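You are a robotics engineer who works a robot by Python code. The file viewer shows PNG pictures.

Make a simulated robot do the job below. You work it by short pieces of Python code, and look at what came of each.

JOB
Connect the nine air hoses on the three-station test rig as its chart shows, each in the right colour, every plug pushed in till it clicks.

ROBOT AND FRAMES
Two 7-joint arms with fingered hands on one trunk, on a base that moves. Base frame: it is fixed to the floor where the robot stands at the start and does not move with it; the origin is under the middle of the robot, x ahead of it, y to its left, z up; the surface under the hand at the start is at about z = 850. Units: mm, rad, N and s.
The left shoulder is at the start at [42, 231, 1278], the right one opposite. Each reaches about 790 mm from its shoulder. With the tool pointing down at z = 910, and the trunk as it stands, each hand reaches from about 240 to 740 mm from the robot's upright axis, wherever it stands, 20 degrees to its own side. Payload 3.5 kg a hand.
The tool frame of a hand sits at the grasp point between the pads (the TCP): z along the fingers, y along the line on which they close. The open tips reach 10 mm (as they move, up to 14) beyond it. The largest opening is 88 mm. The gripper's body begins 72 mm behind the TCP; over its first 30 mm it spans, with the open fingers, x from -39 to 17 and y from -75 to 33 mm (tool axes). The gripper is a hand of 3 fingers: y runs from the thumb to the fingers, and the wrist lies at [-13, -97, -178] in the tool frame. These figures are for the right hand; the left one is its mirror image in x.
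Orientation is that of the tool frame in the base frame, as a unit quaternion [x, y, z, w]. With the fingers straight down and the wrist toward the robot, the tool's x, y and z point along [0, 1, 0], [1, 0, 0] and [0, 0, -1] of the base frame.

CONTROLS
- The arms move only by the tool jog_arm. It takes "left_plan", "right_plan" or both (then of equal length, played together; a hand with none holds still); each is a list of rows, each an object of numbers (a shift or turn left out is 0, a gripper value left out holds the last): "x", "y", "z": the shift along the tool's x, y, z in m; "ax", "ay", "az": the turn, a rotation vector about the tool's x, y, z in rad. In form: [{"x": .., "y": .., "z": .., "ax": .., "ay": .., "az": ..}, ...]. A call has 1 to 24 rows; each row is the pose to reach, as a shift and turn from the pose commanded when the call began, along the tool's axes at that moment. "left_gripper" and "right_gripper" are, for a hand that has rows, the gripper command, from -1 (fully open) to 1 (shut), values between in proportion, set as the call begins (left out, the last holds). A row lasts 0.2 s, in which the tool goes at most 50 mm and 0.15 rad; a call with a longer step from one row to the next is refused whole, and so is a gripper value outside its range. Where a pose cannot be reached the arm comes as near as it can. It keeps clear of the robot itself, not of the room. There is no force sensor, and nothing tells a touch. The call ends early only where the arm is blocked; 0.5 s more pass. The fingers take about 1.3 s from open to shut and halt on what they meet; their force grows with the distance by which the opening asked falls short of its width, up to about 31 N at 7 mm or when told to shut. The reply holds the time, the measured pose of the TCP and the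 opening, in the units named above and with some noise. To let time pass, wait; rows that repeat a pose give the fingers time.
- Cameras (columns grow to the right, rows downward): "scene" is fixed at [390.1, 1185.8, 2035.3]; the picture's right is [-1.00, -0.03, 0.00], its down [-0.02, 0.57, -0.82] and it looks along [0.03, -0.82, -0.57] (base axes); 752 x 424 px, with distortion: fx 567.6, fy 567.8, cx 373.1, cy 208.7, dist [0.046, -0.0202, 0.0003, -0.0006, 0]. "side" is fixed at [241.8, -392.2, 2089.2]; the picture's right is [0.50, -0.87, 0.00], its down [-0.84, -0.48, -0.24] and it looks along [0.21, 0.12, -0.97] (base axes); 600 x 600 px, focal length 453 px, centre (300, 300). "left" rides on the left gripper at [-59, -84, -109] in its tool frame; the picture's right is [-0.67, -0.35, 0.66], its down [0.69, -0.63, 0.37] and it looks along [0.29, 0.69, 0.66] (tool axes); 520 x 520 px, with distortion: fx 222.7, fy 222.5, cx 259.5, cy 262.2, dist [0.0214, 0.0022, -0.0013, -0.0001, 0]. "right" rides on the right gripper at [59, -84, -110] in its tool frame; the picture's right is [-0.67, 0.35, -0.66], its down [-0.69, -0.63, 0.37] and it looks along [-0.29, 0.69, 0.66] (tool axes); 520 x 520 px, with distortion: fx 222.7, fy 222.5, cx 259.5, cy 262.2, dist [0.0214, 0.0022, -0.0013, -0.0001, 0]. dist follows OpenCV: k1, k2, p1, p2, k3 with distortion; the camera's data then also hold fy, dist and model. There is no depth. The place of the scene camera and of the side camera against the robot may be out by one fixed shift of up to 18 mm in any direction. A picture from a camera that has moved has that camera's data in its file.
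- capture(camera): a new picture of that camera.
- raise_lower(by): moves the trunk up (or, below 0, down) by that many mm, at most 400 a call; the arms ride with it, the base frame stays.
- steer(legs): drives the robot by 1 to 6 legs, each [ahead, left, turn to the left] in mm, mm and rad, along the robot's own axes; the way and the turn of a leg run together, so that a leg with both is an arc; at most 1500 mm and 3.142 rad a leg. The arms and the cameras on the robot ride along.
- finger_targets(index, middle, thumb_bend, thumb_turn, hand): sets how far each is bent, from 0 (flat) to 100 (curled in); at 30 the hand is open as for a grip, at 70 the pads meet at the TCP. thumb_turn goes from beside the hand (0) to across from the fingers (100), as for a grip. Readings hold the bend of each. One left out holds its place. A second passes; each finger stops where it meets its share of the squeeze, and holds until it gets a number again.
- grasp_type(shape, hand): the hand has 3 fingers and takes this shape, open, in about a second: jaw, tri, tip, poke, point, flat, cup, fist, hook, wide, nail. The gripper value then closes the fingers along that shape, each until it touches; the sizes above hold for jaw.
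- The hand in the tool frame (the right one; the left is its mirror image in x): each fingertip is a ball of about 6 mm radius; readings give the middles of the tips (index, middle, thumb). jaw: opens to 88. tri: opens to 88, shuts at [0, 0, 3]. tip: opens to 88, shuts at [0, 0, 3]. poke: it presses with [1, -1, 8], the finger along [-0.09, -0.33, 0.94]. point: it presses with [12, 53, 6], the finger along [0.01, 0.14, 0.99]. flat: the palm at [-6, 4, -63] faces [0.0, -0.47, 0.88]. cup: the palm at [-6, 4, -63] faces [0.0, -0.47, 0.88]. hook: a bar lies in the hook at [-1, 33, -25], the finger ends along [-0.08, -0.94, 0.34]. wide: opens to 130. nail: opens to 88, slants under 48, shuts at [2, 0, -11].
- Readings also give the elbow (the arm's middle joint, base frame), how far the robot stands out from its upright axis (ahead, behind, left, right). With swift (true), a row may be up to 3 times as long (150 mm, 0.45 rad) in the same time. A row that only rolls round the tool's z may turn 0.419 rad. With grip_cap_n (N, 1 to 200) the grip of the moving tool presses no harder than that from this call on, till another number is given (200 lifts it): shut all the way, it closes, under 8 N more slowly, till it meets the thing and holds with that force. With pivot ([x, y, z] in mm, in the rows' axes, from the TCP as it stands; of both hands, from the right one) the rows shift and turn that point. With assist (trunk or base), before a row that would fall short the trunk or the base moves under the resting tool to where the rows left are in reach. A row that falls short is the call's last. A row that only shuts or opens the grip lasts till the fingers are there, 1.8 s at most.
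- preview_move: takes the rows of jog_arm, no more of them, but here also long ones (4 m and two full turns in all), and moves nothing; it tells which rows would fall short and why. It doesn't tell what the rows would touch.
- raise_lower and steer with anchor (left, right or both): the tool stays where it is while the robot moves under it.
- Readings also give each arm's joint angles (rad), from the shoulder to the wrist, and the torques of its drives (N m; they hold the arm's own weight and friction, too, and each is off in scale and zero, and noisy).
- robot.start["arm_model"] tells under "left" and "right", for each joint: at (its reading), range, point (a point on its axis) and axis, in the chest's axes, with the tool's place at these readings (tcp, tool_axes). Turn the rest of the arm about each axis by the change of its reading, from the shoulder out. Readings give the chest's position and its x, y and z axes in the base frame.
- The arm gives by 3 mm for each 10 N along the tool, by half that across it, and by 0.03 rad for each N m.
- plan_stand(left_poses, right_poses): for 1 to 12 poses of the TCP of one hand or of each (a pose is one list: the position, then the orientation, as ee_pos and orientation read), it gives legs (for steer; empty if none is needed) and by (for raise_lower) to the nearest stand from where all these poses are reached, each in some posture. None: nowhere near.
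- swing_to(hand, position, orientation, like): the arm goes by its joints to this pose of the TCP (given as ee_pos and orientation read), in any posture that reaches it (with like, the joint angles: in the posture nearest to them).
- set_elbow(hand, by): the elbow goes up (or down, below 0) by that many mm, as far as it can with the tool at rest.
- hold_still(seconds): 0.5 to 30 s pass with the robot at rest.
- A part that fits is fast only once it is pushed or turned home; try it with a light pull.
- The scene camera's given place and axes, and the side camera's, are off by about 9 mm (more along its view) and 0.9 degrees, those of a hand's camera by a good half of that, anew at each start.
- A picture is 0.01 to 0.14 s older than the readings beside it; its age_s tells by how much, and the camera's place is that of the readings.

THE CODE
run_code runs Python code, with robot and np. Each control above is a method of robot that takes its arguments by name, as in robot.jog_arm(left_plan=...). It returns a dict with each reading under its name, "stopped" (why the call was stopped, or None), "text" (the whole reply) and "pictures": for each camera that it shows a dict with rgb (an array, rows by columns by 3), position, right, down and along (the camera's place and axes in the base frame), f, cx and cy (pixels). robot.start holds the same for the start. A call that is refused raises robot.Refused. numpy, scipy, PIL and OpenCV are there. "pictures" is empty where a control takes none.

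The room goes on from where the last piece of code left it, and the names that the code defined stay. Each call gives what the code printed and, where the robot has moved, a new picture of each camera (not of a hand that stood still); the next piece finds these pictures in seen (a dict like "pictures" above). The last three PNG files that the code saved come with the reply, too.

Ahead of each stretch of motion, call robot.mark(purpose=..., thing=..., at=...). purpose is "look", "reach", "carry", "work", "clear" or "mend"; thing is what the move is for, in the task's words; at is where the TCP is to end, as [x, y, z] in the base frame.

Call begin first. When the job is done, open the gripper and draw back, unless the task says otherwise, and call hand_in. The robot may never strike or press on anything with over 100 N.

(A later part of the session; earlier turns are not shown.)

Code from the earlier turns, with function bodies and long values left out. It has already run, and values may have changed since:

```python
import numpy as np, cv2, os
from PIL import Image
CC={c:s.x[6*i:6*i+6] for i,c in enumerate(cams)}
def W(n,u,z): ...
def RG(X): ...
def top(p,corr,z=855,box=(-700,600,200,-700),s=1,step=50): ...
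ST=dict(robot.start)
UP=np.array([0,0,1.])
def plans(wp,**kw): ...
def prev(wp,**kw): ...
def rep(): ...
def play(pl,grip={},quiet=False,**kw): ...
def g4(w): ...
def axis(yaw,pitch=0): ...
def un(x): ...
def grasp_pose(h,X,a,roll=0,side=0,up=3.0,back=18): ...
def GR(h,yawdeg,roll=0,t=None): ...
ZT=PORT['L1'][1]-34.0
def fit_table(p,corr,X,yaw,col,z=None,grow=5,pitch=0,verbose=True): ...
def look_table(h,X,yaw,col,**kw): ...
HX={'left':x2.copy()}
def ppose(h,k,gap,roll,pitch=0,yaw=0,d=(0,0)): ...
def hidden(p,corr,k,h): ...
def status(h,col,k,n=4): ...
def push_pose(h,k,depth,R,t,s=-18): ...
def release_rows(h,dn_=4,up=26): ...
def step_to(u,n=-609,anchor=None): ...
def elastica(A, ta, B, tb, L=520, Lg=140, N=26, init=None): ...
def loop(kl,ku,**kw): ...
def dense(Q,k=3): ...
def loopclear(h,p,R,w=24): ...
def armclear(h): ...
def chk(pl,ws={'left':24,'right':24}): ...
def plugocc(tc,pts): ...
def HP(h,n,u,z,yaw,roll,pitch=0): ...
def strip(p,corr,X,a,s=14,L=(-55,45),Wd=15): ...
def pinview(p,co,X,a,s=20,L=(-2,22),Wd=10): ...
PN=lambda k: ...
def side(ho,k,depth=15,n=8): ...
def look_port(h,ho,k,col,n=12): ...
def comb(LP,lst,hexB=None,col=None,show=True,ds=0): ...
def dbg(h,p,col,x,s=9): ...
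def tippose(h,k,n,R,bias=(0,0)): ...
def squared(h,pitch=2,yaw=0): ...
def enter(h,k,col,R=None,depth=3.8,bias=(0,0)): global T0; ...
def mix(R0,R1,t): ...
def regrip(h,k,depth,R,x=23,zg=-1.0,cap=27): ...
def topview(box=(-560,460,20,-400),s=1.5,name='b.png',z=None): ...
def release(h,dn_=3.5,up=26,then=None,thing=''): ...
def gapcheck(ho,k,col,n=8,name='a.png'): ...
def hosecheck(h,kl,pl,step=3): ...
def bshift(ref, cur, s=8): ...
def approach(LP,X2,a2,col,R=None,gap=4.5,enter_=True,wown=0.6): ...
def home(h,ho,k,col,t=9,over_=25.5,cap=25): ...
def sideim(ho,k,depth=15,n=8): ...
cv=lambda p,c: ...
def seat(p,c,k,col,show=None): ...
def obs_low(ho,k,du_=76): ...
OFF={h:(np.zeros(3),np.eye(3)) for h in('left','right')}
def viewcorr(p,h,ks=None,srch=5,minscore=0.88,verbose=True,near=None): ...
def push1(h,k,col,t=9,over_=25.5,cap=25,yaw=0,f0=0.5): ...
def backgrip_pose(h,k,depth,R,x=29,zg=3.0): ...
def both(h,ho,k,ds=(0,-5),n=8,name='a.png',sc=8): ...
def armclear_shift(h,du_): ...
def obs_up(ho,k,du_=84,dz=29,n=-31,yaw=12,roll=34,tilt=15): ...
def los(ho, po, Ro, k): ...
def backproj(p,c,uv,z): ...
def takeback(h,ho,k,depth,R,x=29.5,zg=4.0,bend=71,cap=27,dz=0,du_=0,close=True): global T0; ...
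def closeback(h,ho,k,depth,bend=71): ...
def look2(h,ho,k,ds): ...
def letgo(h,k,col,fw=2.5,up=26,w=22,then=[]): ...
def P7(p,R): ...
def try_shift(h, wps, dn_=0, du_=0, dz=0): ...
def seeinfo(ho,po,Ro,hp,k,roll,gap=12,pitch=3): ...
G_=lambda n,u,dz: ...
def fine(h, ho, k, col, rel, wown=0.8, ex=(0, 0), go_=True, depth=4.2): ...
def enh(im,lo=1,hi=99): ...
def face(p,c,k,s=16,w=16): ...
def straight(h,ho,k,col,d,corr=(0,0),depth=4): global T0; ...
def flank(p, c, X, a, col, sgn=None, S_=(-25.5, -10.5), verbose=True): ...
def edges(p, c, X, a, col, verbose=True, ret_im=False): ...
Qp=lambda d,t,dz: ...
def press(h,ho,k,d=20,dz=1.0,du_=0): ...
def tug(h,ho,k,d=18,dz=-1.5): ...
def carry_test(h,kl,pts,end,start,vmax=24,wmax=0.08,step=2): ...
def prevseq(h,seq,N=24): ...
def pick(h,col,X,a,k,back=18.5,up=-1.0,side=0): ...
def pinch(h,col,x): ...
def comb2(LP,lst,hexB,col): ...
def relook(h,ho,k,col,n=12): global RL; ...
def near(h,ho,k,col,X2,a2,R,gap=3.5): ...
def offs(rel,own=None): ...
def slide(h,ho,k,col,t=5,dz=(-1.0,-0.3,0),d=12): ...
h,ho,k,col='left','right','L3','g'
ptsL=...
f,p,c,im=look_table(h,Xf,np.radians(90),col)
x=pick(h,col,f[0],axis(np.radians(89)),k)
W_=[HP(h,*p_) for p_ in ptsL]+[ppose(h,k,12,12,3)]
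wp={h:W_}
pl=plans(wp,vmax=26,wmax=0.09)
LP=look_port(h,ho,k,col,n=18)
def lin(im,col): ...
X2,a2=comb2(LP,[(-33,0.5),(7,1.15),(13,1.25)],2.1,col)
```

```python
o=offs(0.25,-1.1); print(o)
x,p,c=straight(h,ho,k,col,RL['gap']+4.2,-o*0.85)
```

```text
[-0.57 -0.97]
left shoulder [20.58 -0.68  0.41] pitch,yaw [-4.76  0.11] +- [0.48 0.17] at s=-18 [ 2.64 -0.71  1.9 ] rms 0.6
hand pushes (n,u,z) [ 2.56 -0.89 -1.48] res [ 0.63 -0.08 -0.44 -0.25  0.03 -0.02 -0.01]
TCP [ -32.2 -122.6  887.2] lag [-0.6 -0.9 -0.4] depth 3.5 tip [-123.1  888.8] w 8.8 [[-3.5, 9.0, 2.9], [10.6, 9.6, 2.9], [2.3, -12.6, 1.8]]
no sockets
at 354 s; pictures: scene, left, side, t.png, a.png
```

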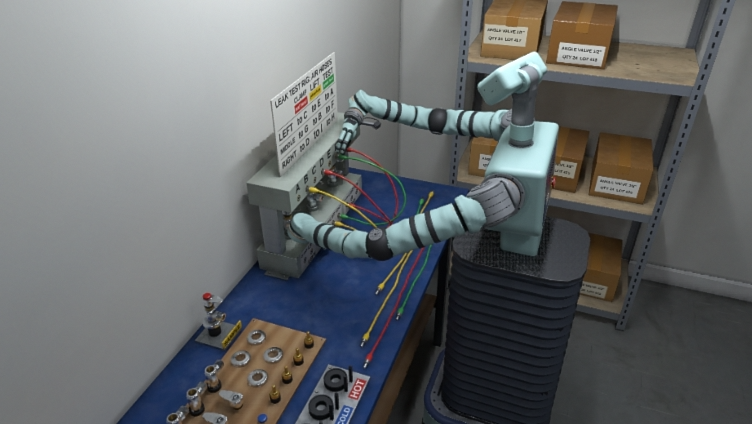

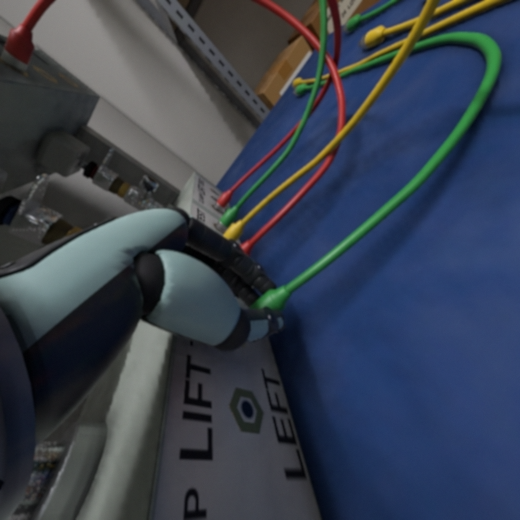

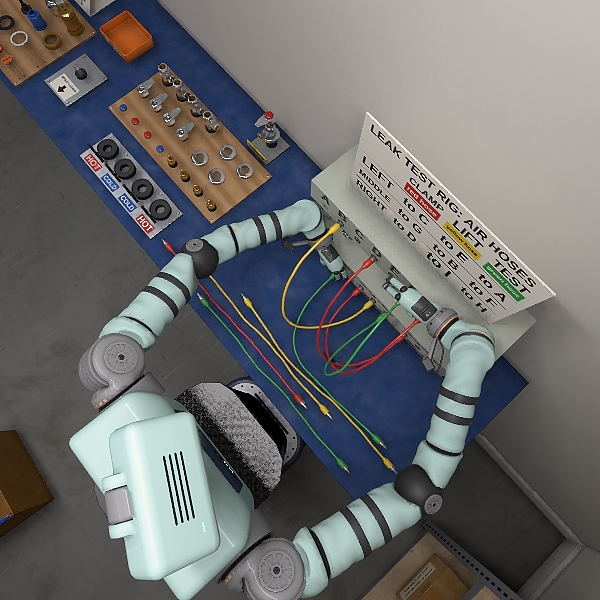

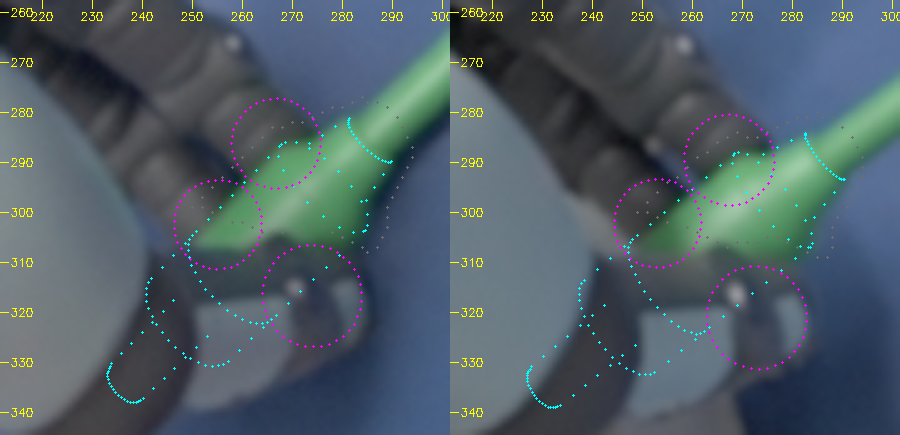

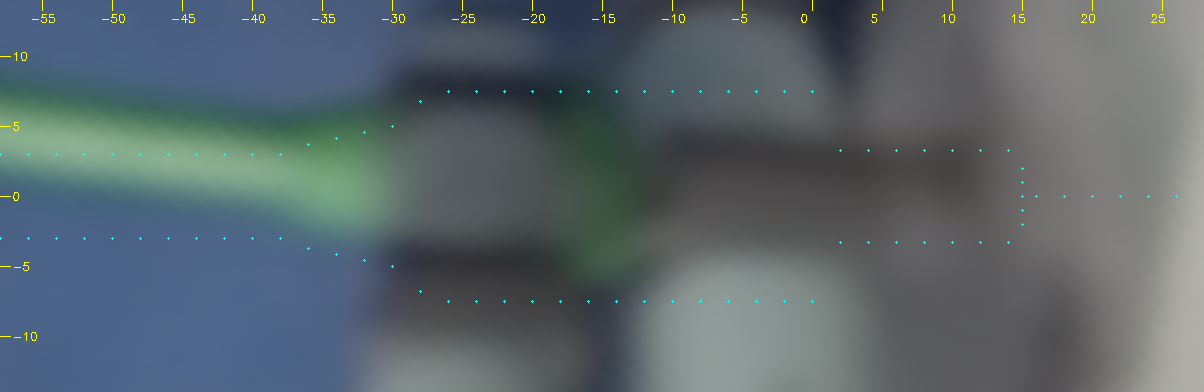

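```python
d_=slide(h,ho,k,col,t=5,dz=(-0.8,-0.3,0))
if d_>7.5: takeback(h,ho,k,min(d_,9.3),GR(h,0,12,10),dz=0.3,x=30.2)
```

```text
[(8.9, 'base', 'f'), (18.4, 'beam', 'w'), (33.8, 'spout-170', 'w')] [ 1.7 -0.2  0.7]
left shoulder [19.45 -0.93  3.37] pitch,yaw [ 3.51 -0.77] +- [0.53 0.16] at s=-18 [ 1.49 -0.69  2.26] rms 0.77
hand pushes (n,u,z) [ 5.1  -1.48  0.21] res [ 0.37 -0.95  0.42 -0.69  0.01 -0.13 -0.15]
TCP [ -26.4 -121.7  888.3] lag [-2.3  0.1 -0.7] depth 8.3 tip [-122.4  887.6] w 8.9 [[-3.5, 9.0, 2.9], [10.0, 10.5, 4.3], [0.7, -11.7, 1.4]]
shift [-13.3  -0.6  -0.6] turn 3.7 [(10.3, 'base', 'f'), (27.2, 'beam', 'w'), (42.2, 'plugM1', 'f')]
no sockets
open at [ -37.4 -123.8  887.6] wanted [ -37.4 -122.4  888.4]
hand pushes (n,u,z) [ 2.02  0.98 -0.01] res [-0.22  0.17  0.07  0.38 -0.05  0.02 -0.02]
[[-5.0, 8.0, 4.3], [8.8, 16.1, 4.2], [-1.1, -8.6, 2.4]] [68.0, 61.0, 68.0, 100.0] 357.5
no sockets
TCP [ -37.9 -124.   887.6] lag [-0.5 -1.6 -0.8] pinch [ -40.4 -123.5  883.8] port [-122.   886.3]
at 358 s; pictures: scene, left, side, t.png, b.png, a.png
```

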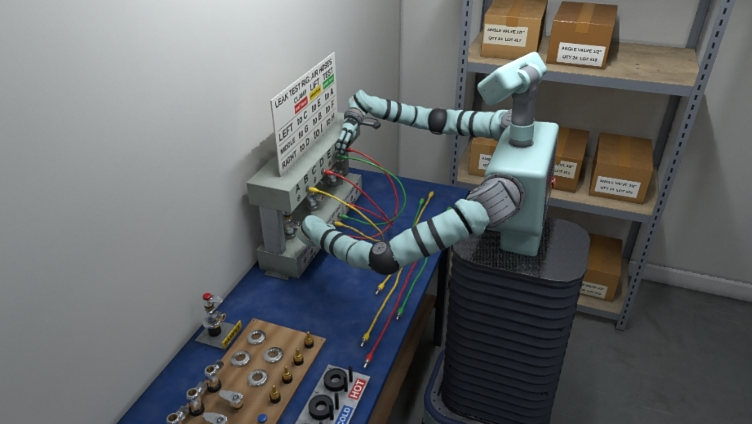

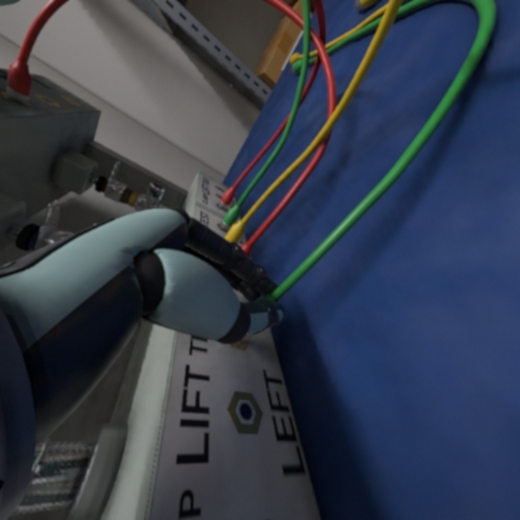

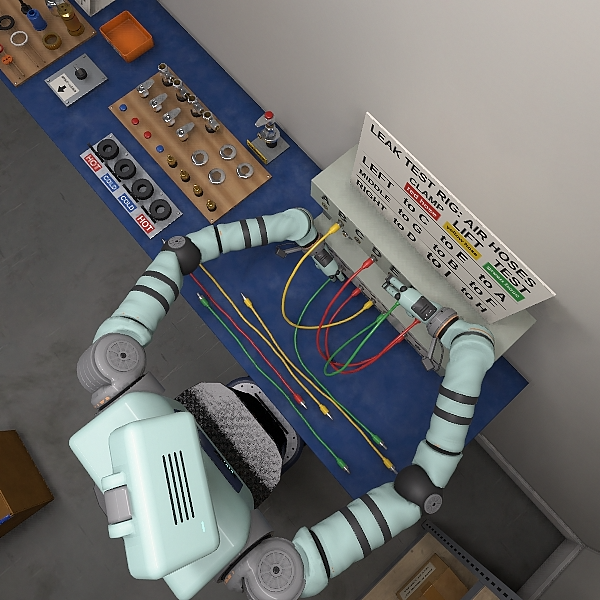

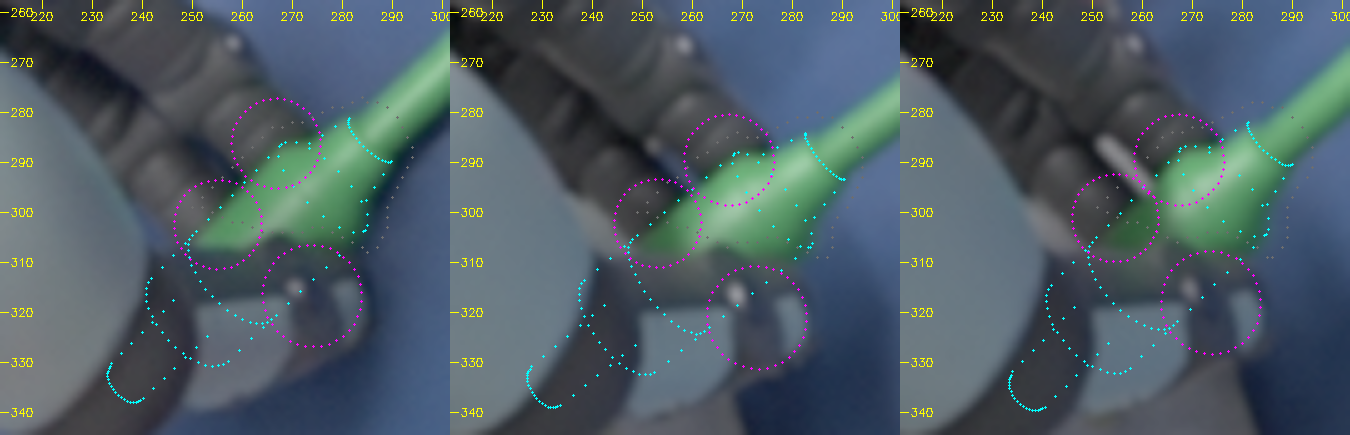

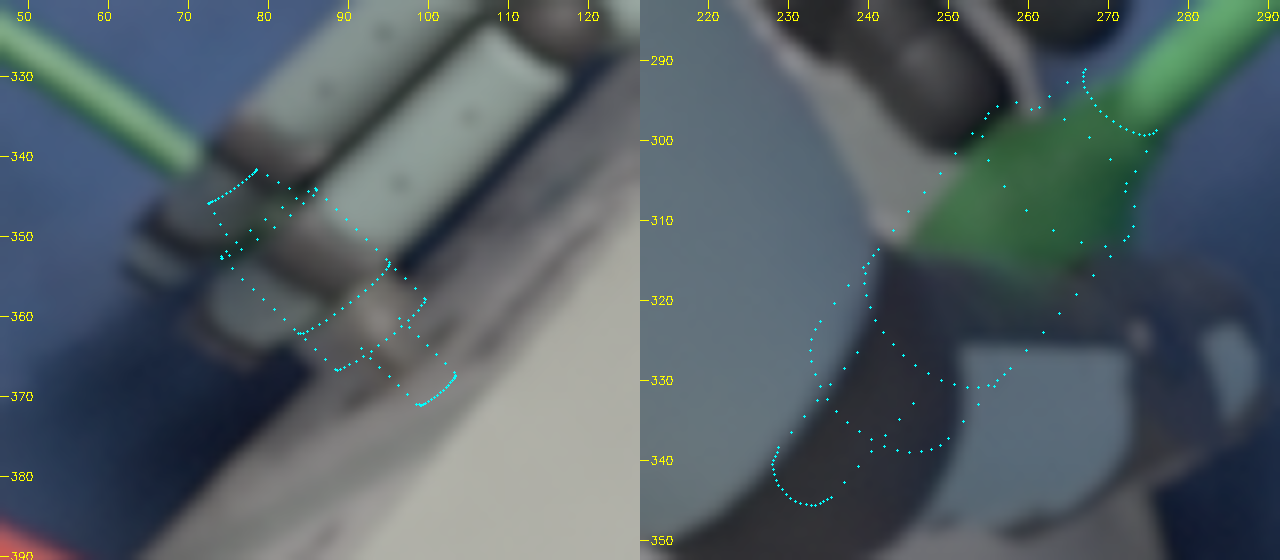

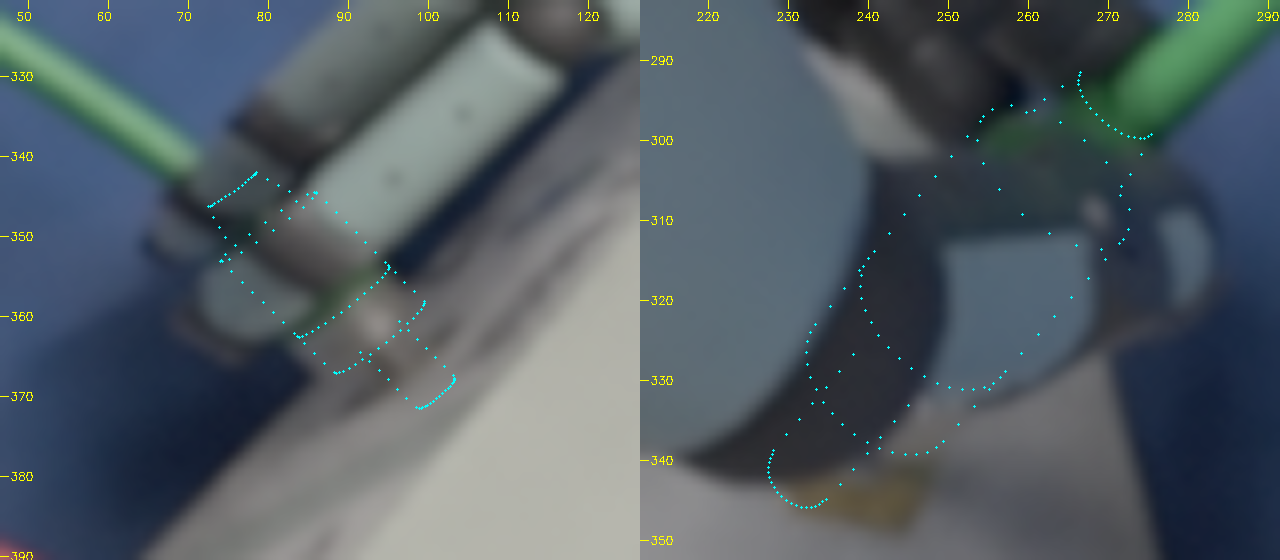

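```python
S,C=press(h,ho,k,20.5,1.8,0.8)
```

```text
hand pushes (n,u,z) [19.42 -0.61 -1.17] res [ 0.31 -1.49  1.28  0.35 -0.24 -0.27 -0.41]
[[-5.4, 8.9, 4.7], [8.8, 16.1, 4.2], [9.0, -9.3, 0.2]] [66.0, 61.0, 63.0, 100.0] 359.4
no sockets
TCP [ -24.4 -122.9  890.1] lag [-7.5 -1.3 -0.1] pinch [ -22.2 -122.7  887.9] port [-122.   886.3]
at 359 s; pictures: scene, left, side, a.png
```

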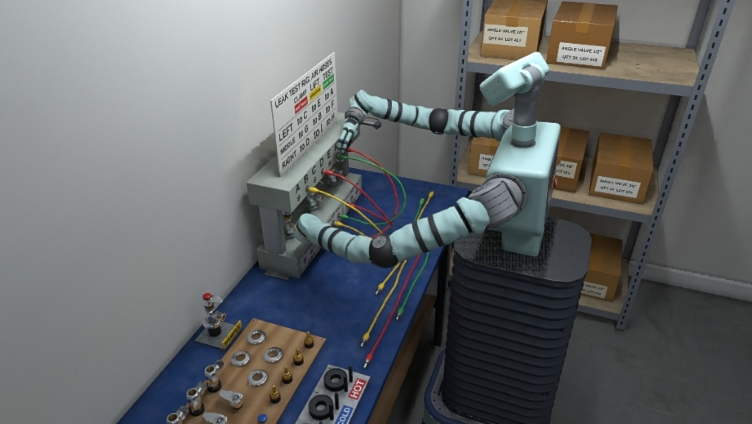

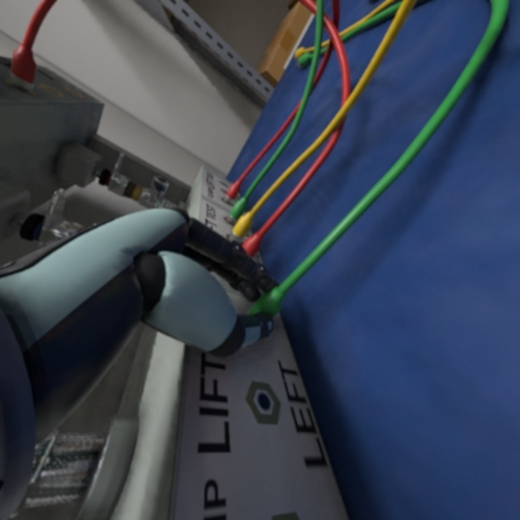

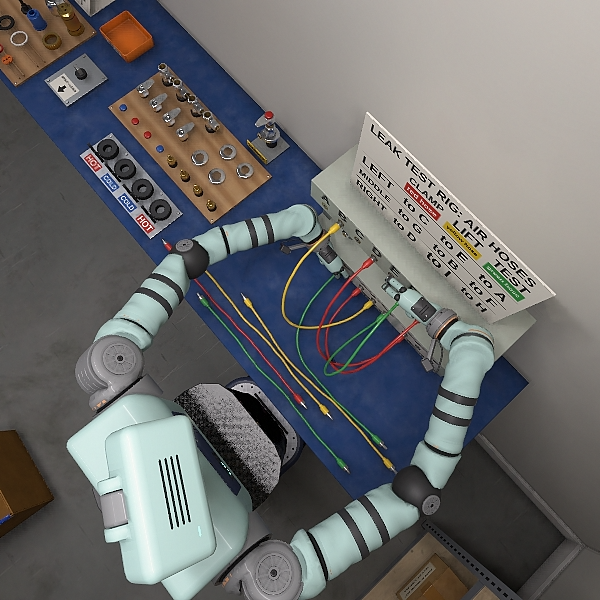

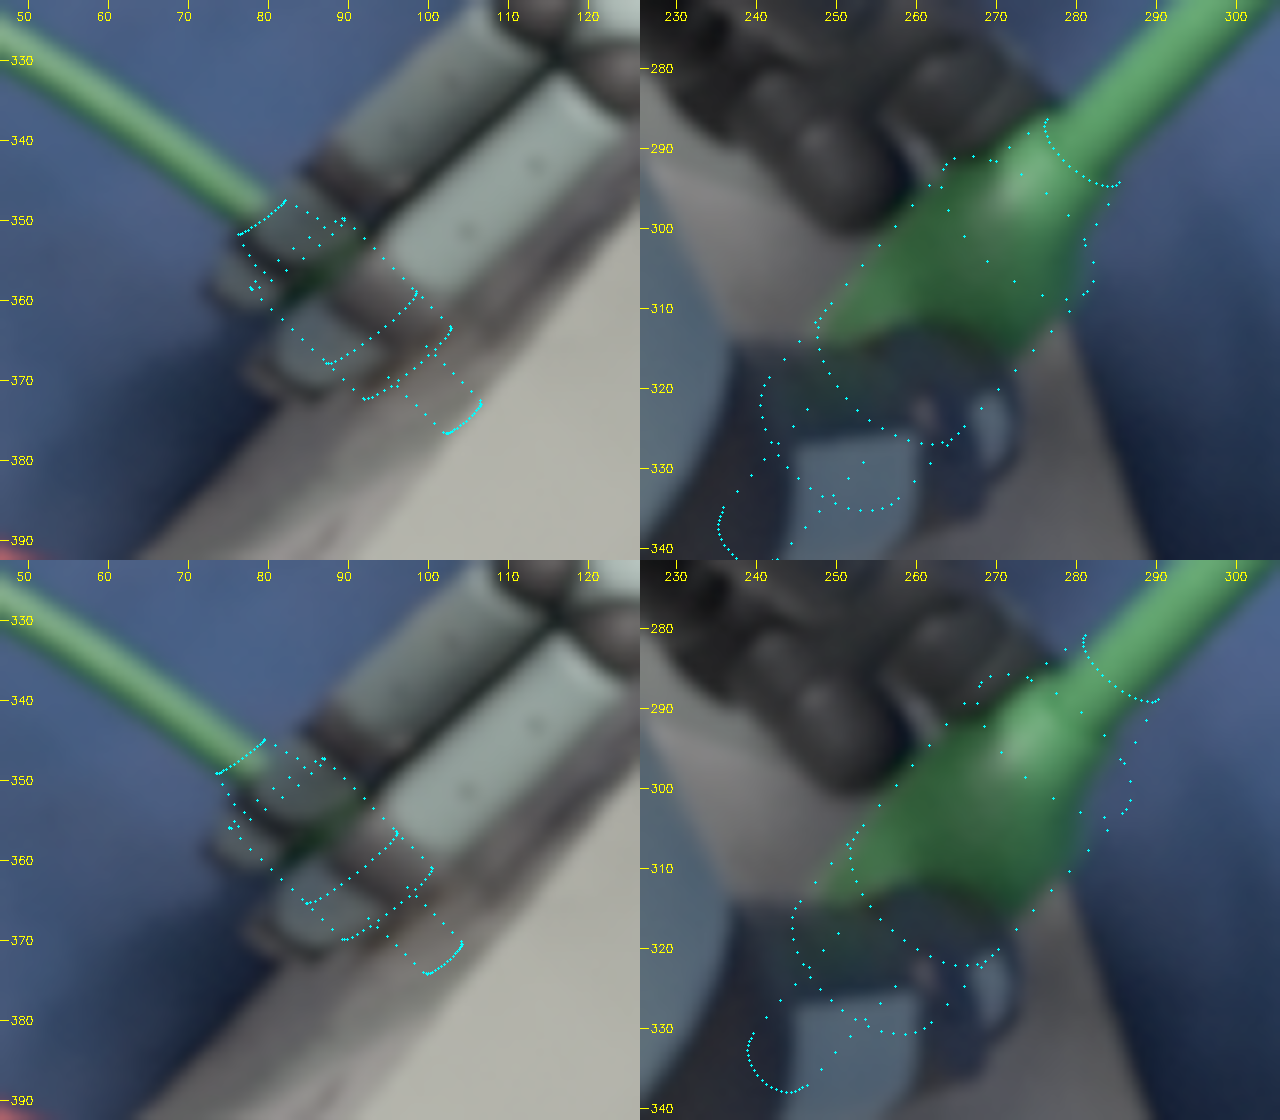

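```python
S,C=tug(h,ho,k,13.5,dz=-0.5)
```

```text
hand pushes (n,u,z) [-8.7   1.18  0.73] res [ 0.16  0.74 -0.81 -0.39  0.17  0.12  0.1 ]
[[-6.4, 5.7, 2.6], [9.4, 10.7, 2.2], [5.4, -12.4, 2.3]] [70.0, 67.0, 64.0, 100.0] 360.7
no sockets
TCP [ -27.9 -122.7  889.2] lag [ 2.5 -1.1 -0.5] pinch [ -28.  -125.4  886. ] port [-122.   886.3]
at 361 s; pictures: scene, right, left, side, a.png
```

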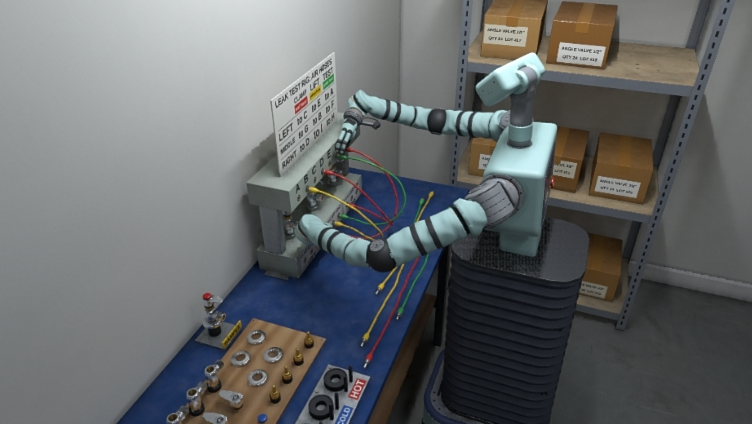

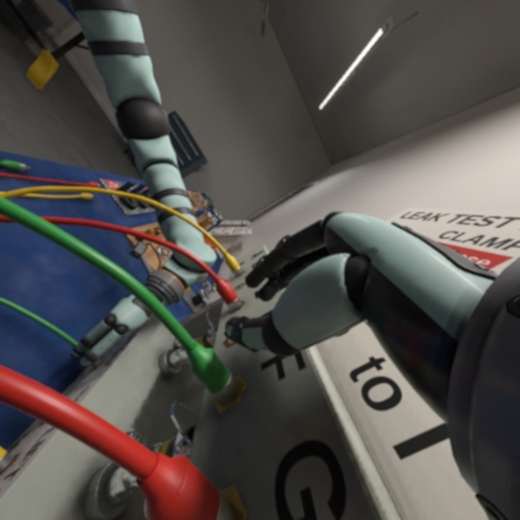

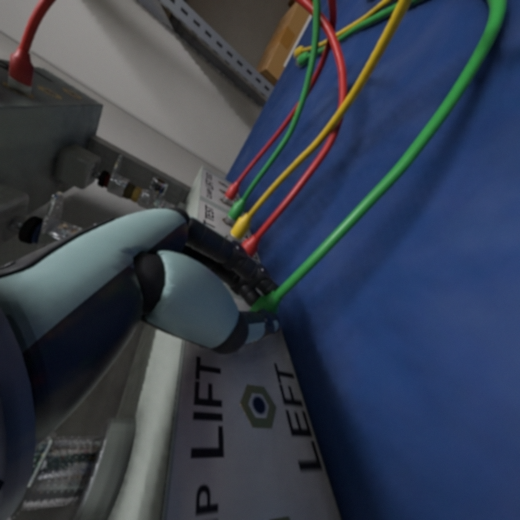

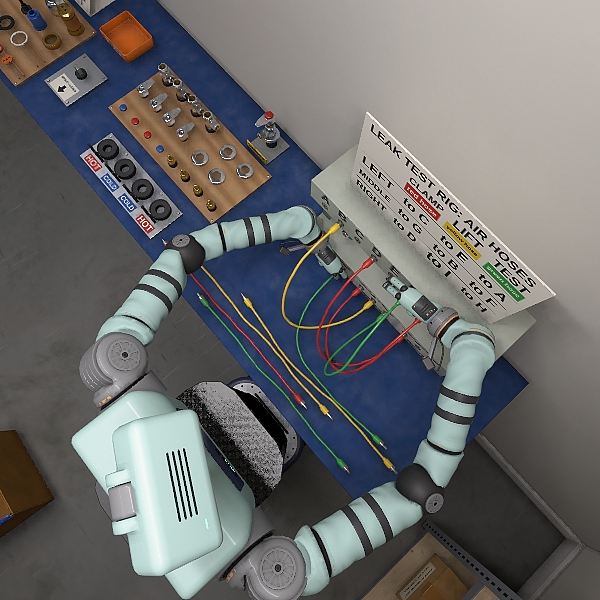

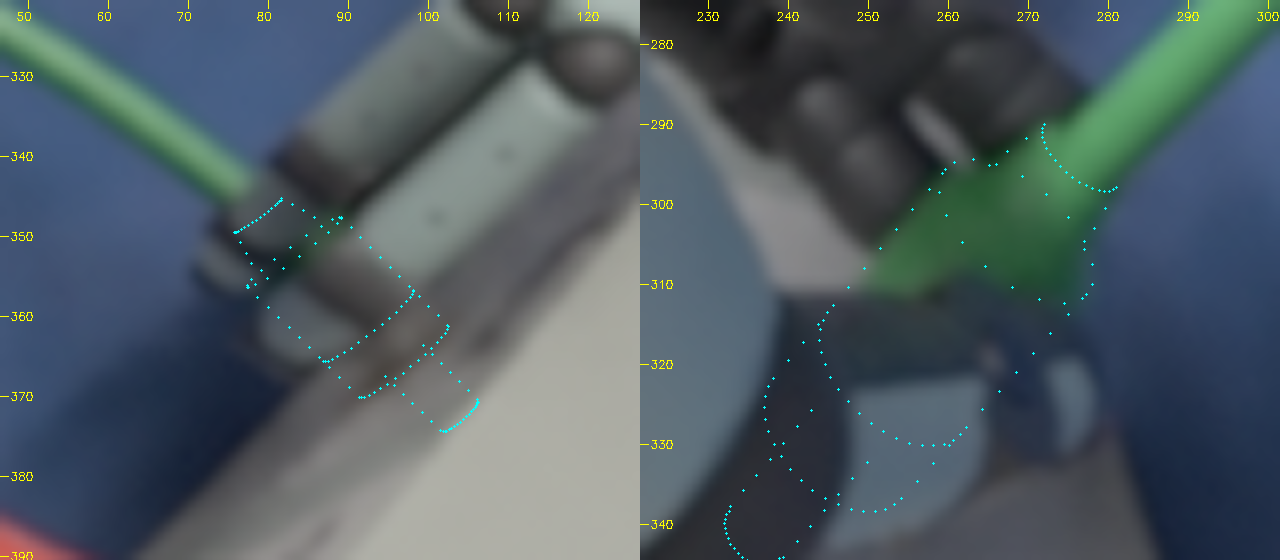

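```python
letgo(h,k,col,w=24)
q,co=gapcheck(ho,k,col); seat(q,co,k,col)
P=topview((-460,460,20,-400),1.6)
fg=fit_table(P,CC['side'],W(-238,295,ZT+7),np.radians(-88),'g')
```

```text
no sockets
L3 right shoulder n -1.96 lat [0.4 0.1] [0.8 0.2] dist 424.0 behind 12.0 rms 0.96
plug [-240.82  288.97] yaw deg -86.3 rms 2.52
at 362 s; pictures: scene, left, side, a.png, b.png
```

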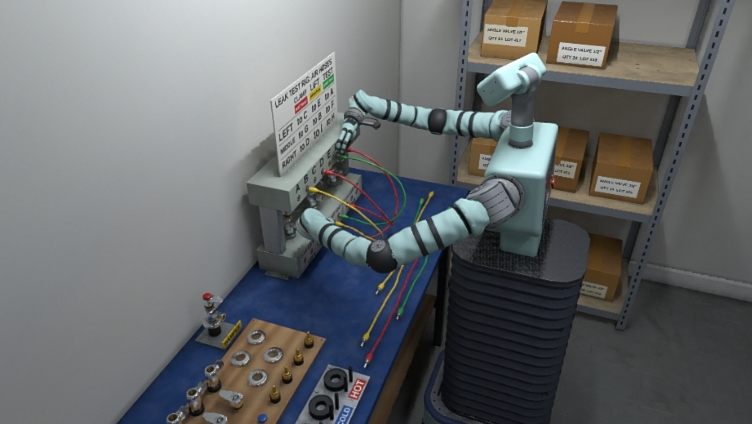

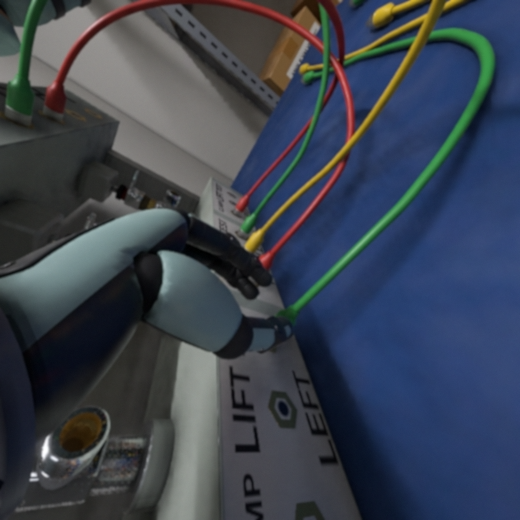

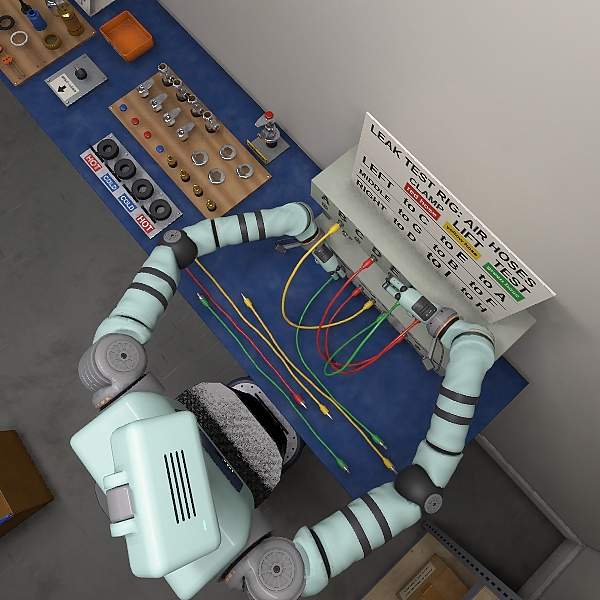

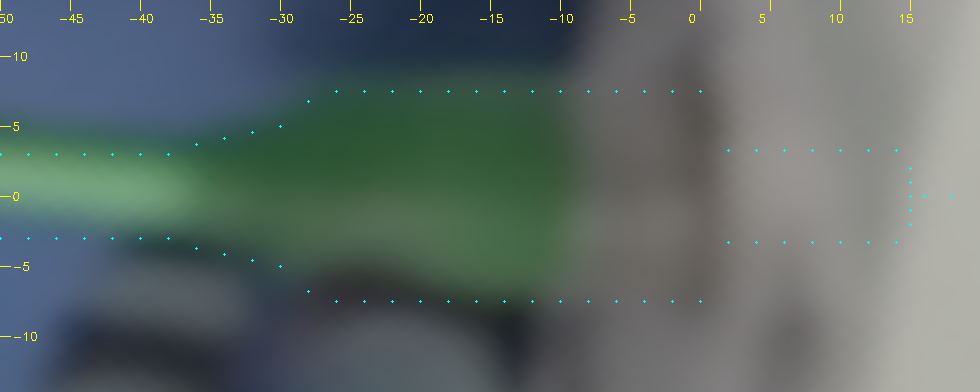

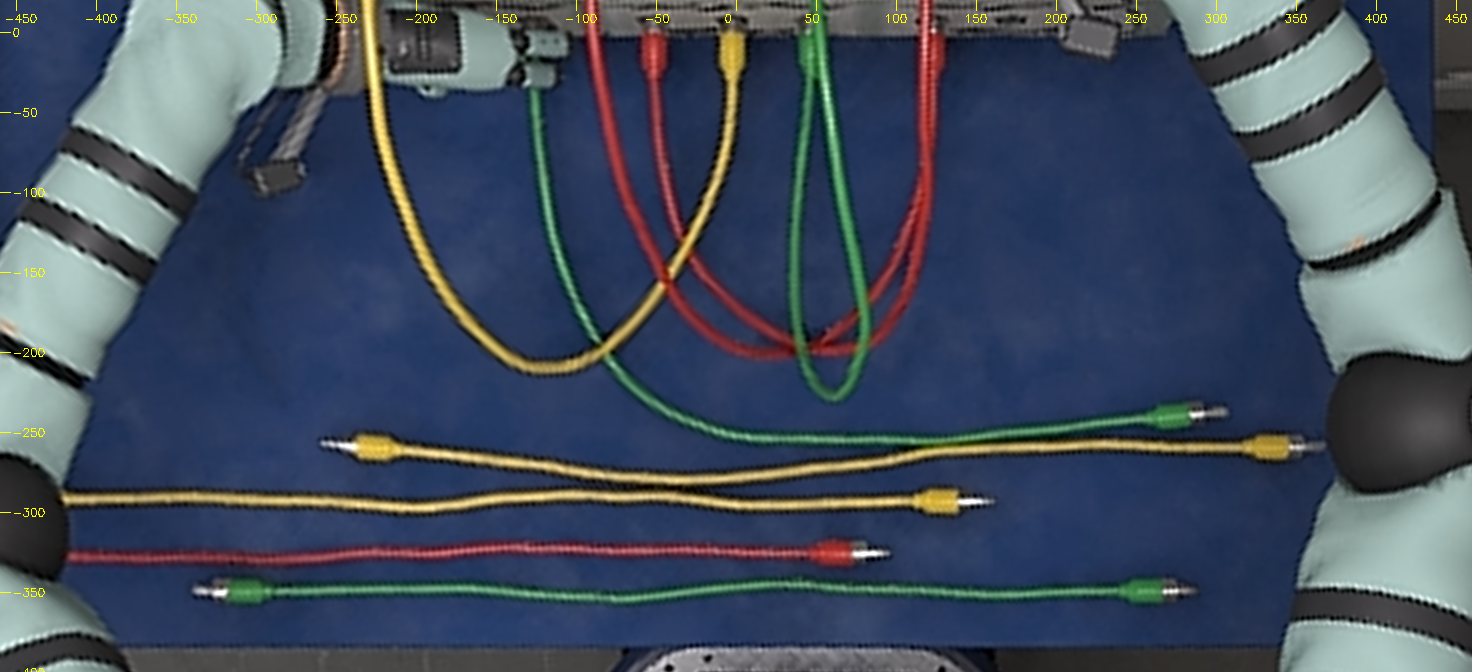

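```python
armclear_shift('left',-232)
robot.mark(purpose='reach',thing='free plug of the green hose in LEFT TEST',at=[float(v) for v in fg[0]-18.5*fg[1]])
step_to(-205,n=-609,anchor='right'); rep(); print(armclear('left'),armclear('right'))
```

```text
left (0, (58, 'M2B'), (57, 'M1G', 'f'), (14.2, 'plugL3', 't'))
left (-33, (88, 'M2B'), (85, 'M2B', 'w'), (19.3, 'plugL3', 'f'))
left (-66, (119, 'M2B'), (109, 'M2B', 'w'), (21.7, 'base', 'f'))
left (-99, (151, 'M2B'), (125, 'M2B', 'p'), (21.7, 'base', 'f'))
left (-133, (183, 'M2B'), (141, 'M2B', 'p'), (21.7, 'base', 'f'))
left (-166, (215, 'M2B'), (161, 'M2B', 'p'), (21.7, 'base', 'f'))
left (-199, (248, 'M2B'), (186, 'M2B', 'p'), (38.0, 'base', 'f'))
left (-232, (280, 'M2B'), (212, 'M2B', 'p'), (66.6, 'base', 'f'))
base [-604.9 -209.8    0. ] -0.0079 L [ -35. -362.  913.] R [ -32.   28. 1157.]
left nuz [ -35.2 -361.7  913. ] err [0. 0. 0.] rot(mrad) [0. 0. 0.] w 25.3 q [0.984, 0.787, -0.867, 1.171, 2.29, -1.203, -1.059] elbow [-320. -600. 1104.]
right nuz [ -32.5   28.4 1157.1] err [0. 0. 0.] rot(mrad) [0. 0. 0.] w 24.4 q [1.169, 0.866, -0.407, 0.904, 2.88, -1.977, -0.815] elbow [-312.  197. 1171.]
clock 367.3 chest [-610.2 -209.  1212.1]
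[(285, 'M2B'), (394, 'R1D')] [(101, 'M1G'), (138, 'M3F')]
at 367 s; pictures: scene, left, side
```

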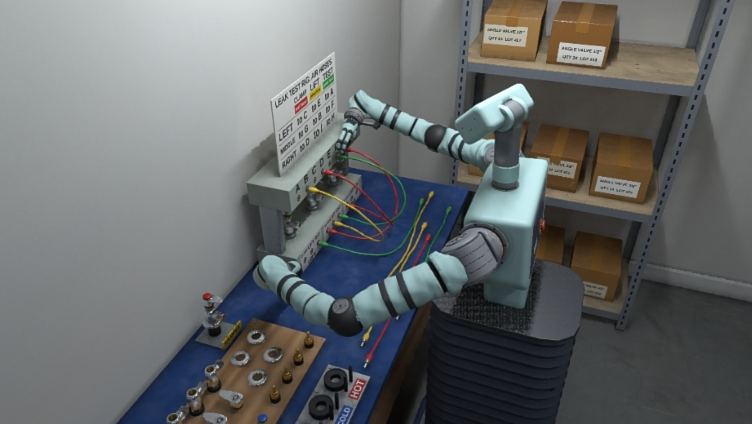

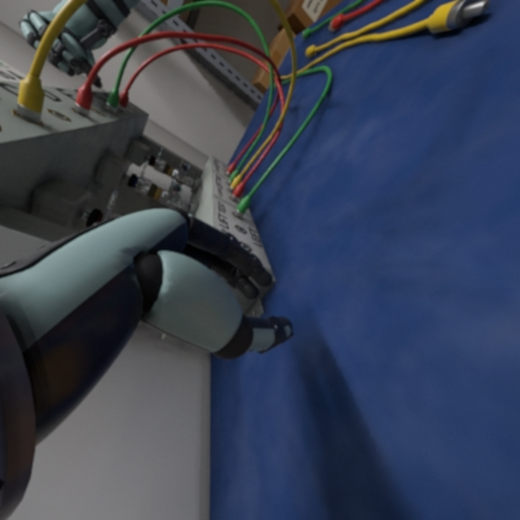

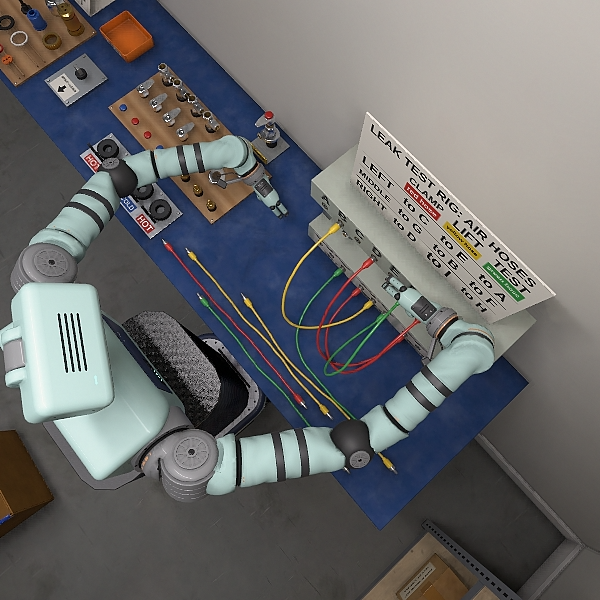

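```python
h,ho,k,col='right','left','A','g'
Xf,af=fg[0],fg[1]; gp,gR=grasp_pose(h,Xf,af,roll=2,side=0,up=-0.8,back=18.5); HX[h]=np.array([-19.6,-2.0,1.0,-0.02,-0.03])
reachR=[(W(-50,70,1185),GR(h,4,28,13)),(W(-100,200,1150),GR(h,-25,16,7)),(W(-205,268,990),GR(h,-70,5,2)),(gp+30*UP,gR)]
pts=[(-228,280,885,-80,2,3),(-212,215,990,-60,2,16),(-195,110,1100,-38,-2,24),(-172,-10,1168,-18,-5,26),(-135,-130,1180,-2,-6,22),(-85,-205,1150,4,-6,12),(-48,-219,1126,2,-6,6)]
W_=carry_test(h,'L3',pts,ppose(h,k,12,-6,4),(gp,gR),vmax=28,wmax=0.09); prevseq(h,reachR+[(gp,gR)]+W_)
po,Ro=obs_up(ho,k,dz=31); print(seeinfo(ho,po,Ro,h,k,-6))
reachL=[(W(-45,-350,1040),GR(ho,-6,22,13)),(W(-36,-320,1140),Ro),(po,Ro)]
prevseq(ho,reachL)
```

```text
28 clear ((27.8, 'beam', 'p'), 27) loops ((23, 'M1G', 'f'), 10)
[-238  288  866] apex -274 Rend 257 M3F:79@0.3 M2B:51@0.3 M1G:74@0.0 R1D:90@0.4
[-223  272  903] apex -280 Rend 218 M3F:79@0.4 M2B:54@0.3 M1G:74@0.0 R1D:91@0.3
[-217  245  948] apex -289 Rend 199 M3F:73@0.4 M2B:58@0.3 M1G:74@0.0 R1D:90@0.4
[-211  211  995] apex -296 Rend 190 M3F:60@0.4 M2B:61@0.3 M1G:72@0.5 R1D:86@0.4
[-205  175 1039] apex -300 Rend 177 M3F:46@0.5 M2B:62@0.3 M1G:51@0.6 R1D:82@0.4
[-199  134 1080] apex -302 Rend 164 M3F:37@0.5 M2B:61@0.3 M1G:43@0.7 R1D:81@0.5
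[-191   89 1116] apex -304 Rend 163 M3F:42@0.7 M2B:55@0.4 M1G:69@0.7 R1D:84@0.5
[-183   42 1148] apex -303 Rend 162 M3F:67@0.7 M2B:49@0.4 M1G:74@0.0 R1D:90@0.6
[-172  -11 1168] apex -301 Rend 164 M3F:106@0.7 M2B:47@0.4 M1G:74@0.0 R1D:96@0.8
[-158  -67 1176] apex -298 Rend 168 M3F:149@0.8 M2B:50@0.4 M1G:74@0.0 R1D:94@0.8
[-139 -122 1180] apex -291 Rend 173 M3F:170@0.0 M2B:53@0.4 M1G:74@0.0 R1D:111@0.8
[-114 -173 1170] apex -282 Rend 175 M3F:170@0.0 M2B:60@0.5 M1G:74@0.0 R1D:136@0.8
[ -78 -208 1146] apex -269 Rend 177 M3F:170@0.0 M2B:52@0.9 M1G:74@0.0 R1D:155@0.9
[ -37 -220 1123] apex -253 Rend 184 M3F:170@0.0 M2B:55@0.9 M1G:74@0.0 R1D:165@0.9
[ -27 -220 1121] apex -248 Rend 185 M3F:170@0.0 M2B:55@0.9 M1G:74@0.0 R1D:165@0.9
every row is in reach
{'cam': array([ -86., -434., 1181.]), 'd': 233, 'px': array([286., 292.]), 'occ': array([ 6.1,  9.5,  5.5,  1.3,  0.2, 11.1]), 'sin': 0.96, 'clr': (24.5, 'beam', 'f'), 'loop': (120, 'M2B', 'f'), 'los': (47.5, 'B')}
every row is in reach
at 367 s; pictures: scene, side
```

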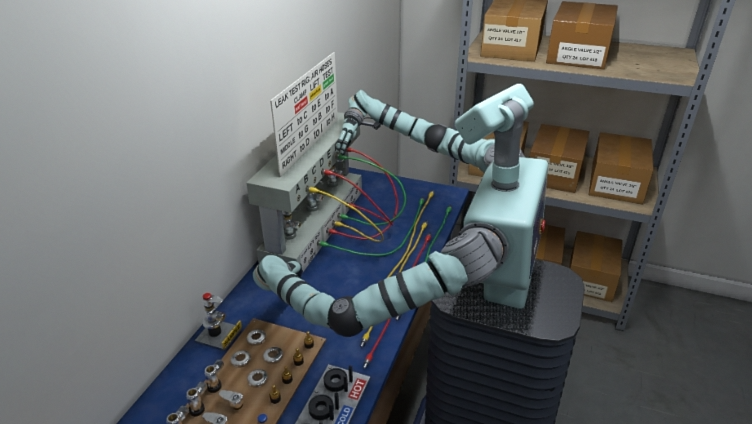

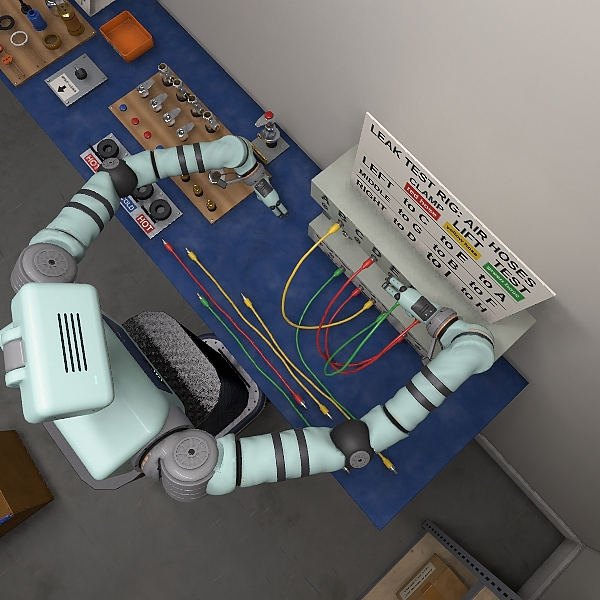

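```python
wp={h:reachR,ho:reachL}; pl=plans(wp,vmax=42); chk(pl); r=prev(wp,vmax=42)
if 'every row' in r['text']:
    play(pl,{h:g4(21.5)})
    f,p,c,im=look_table(h,Xf,np.radians(-86),col); n_,u_,_=RG(f[0])
    Image.fromarray(np.hstack([f[2],top(p,c,ZT+3,(u_-55,u_+25,n_+30,n_-40),8,5)[:560]])).save('a.png')
```

```text
right least clearance ((22.9, 'plugF', 't'), 0) of 16
left least clearance ((24.5, 'beam', 'f'), 15) of 16
hand gap 403.1
right loops ((27, 'M3F', 't'), 0)
left loops ((120, 'M2B', 'f'), 15)
16 every row is in reach
left fingertips at the last pose, as now bent (base frame): [[648.0, -147.0, 1161.0], [660.0, -153.0, 1164.0], [668.0, -122.0, 1142.0]]
right fingertips at the last pose, as now bent (base frame): [[293.0, -608.0, 886.0], [289.0, -622.0, 886.0], [256.0, -603.0, 884.0]]
left nuz [ -31.5 -301.3 1153.1] err [-0.5  2.7 -0.3] rot(mrad) [-3. -1. -2.] w 25.2 q [1.166, 0.707, -0.463, 1.147, 2.588, -1.583, -0.81] elbow [-285. -566. 1149.]
right nuz [-242.4  269.9  887.3] err [-0.4 -0.6 -1.7] rot(mrad) [4. 3. 0.] w 22.5 q [-0.342, 1.152, 0.188, 1.943, 1.318, -0.944, 0.38] elbow [-630.  310. 1098.]
clock 371.6 chest [-612.2 -206.9 1210.8]
right sock {'R2': 0.97, 'R3': 0.97} shift [-0.19 -0.43  0.44] [ 1.38 -0.16  0.08] res 0.2
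right actual [-241.52  271.24  887.52] off [ 0.47  0.73 -1.51] [ 2.3   2.21 -1.03]
plug [-237.55  290.55] yaw deg -83.0 rms 1.63
at 372 s; pictures: scene, right, left, side, a.png
```

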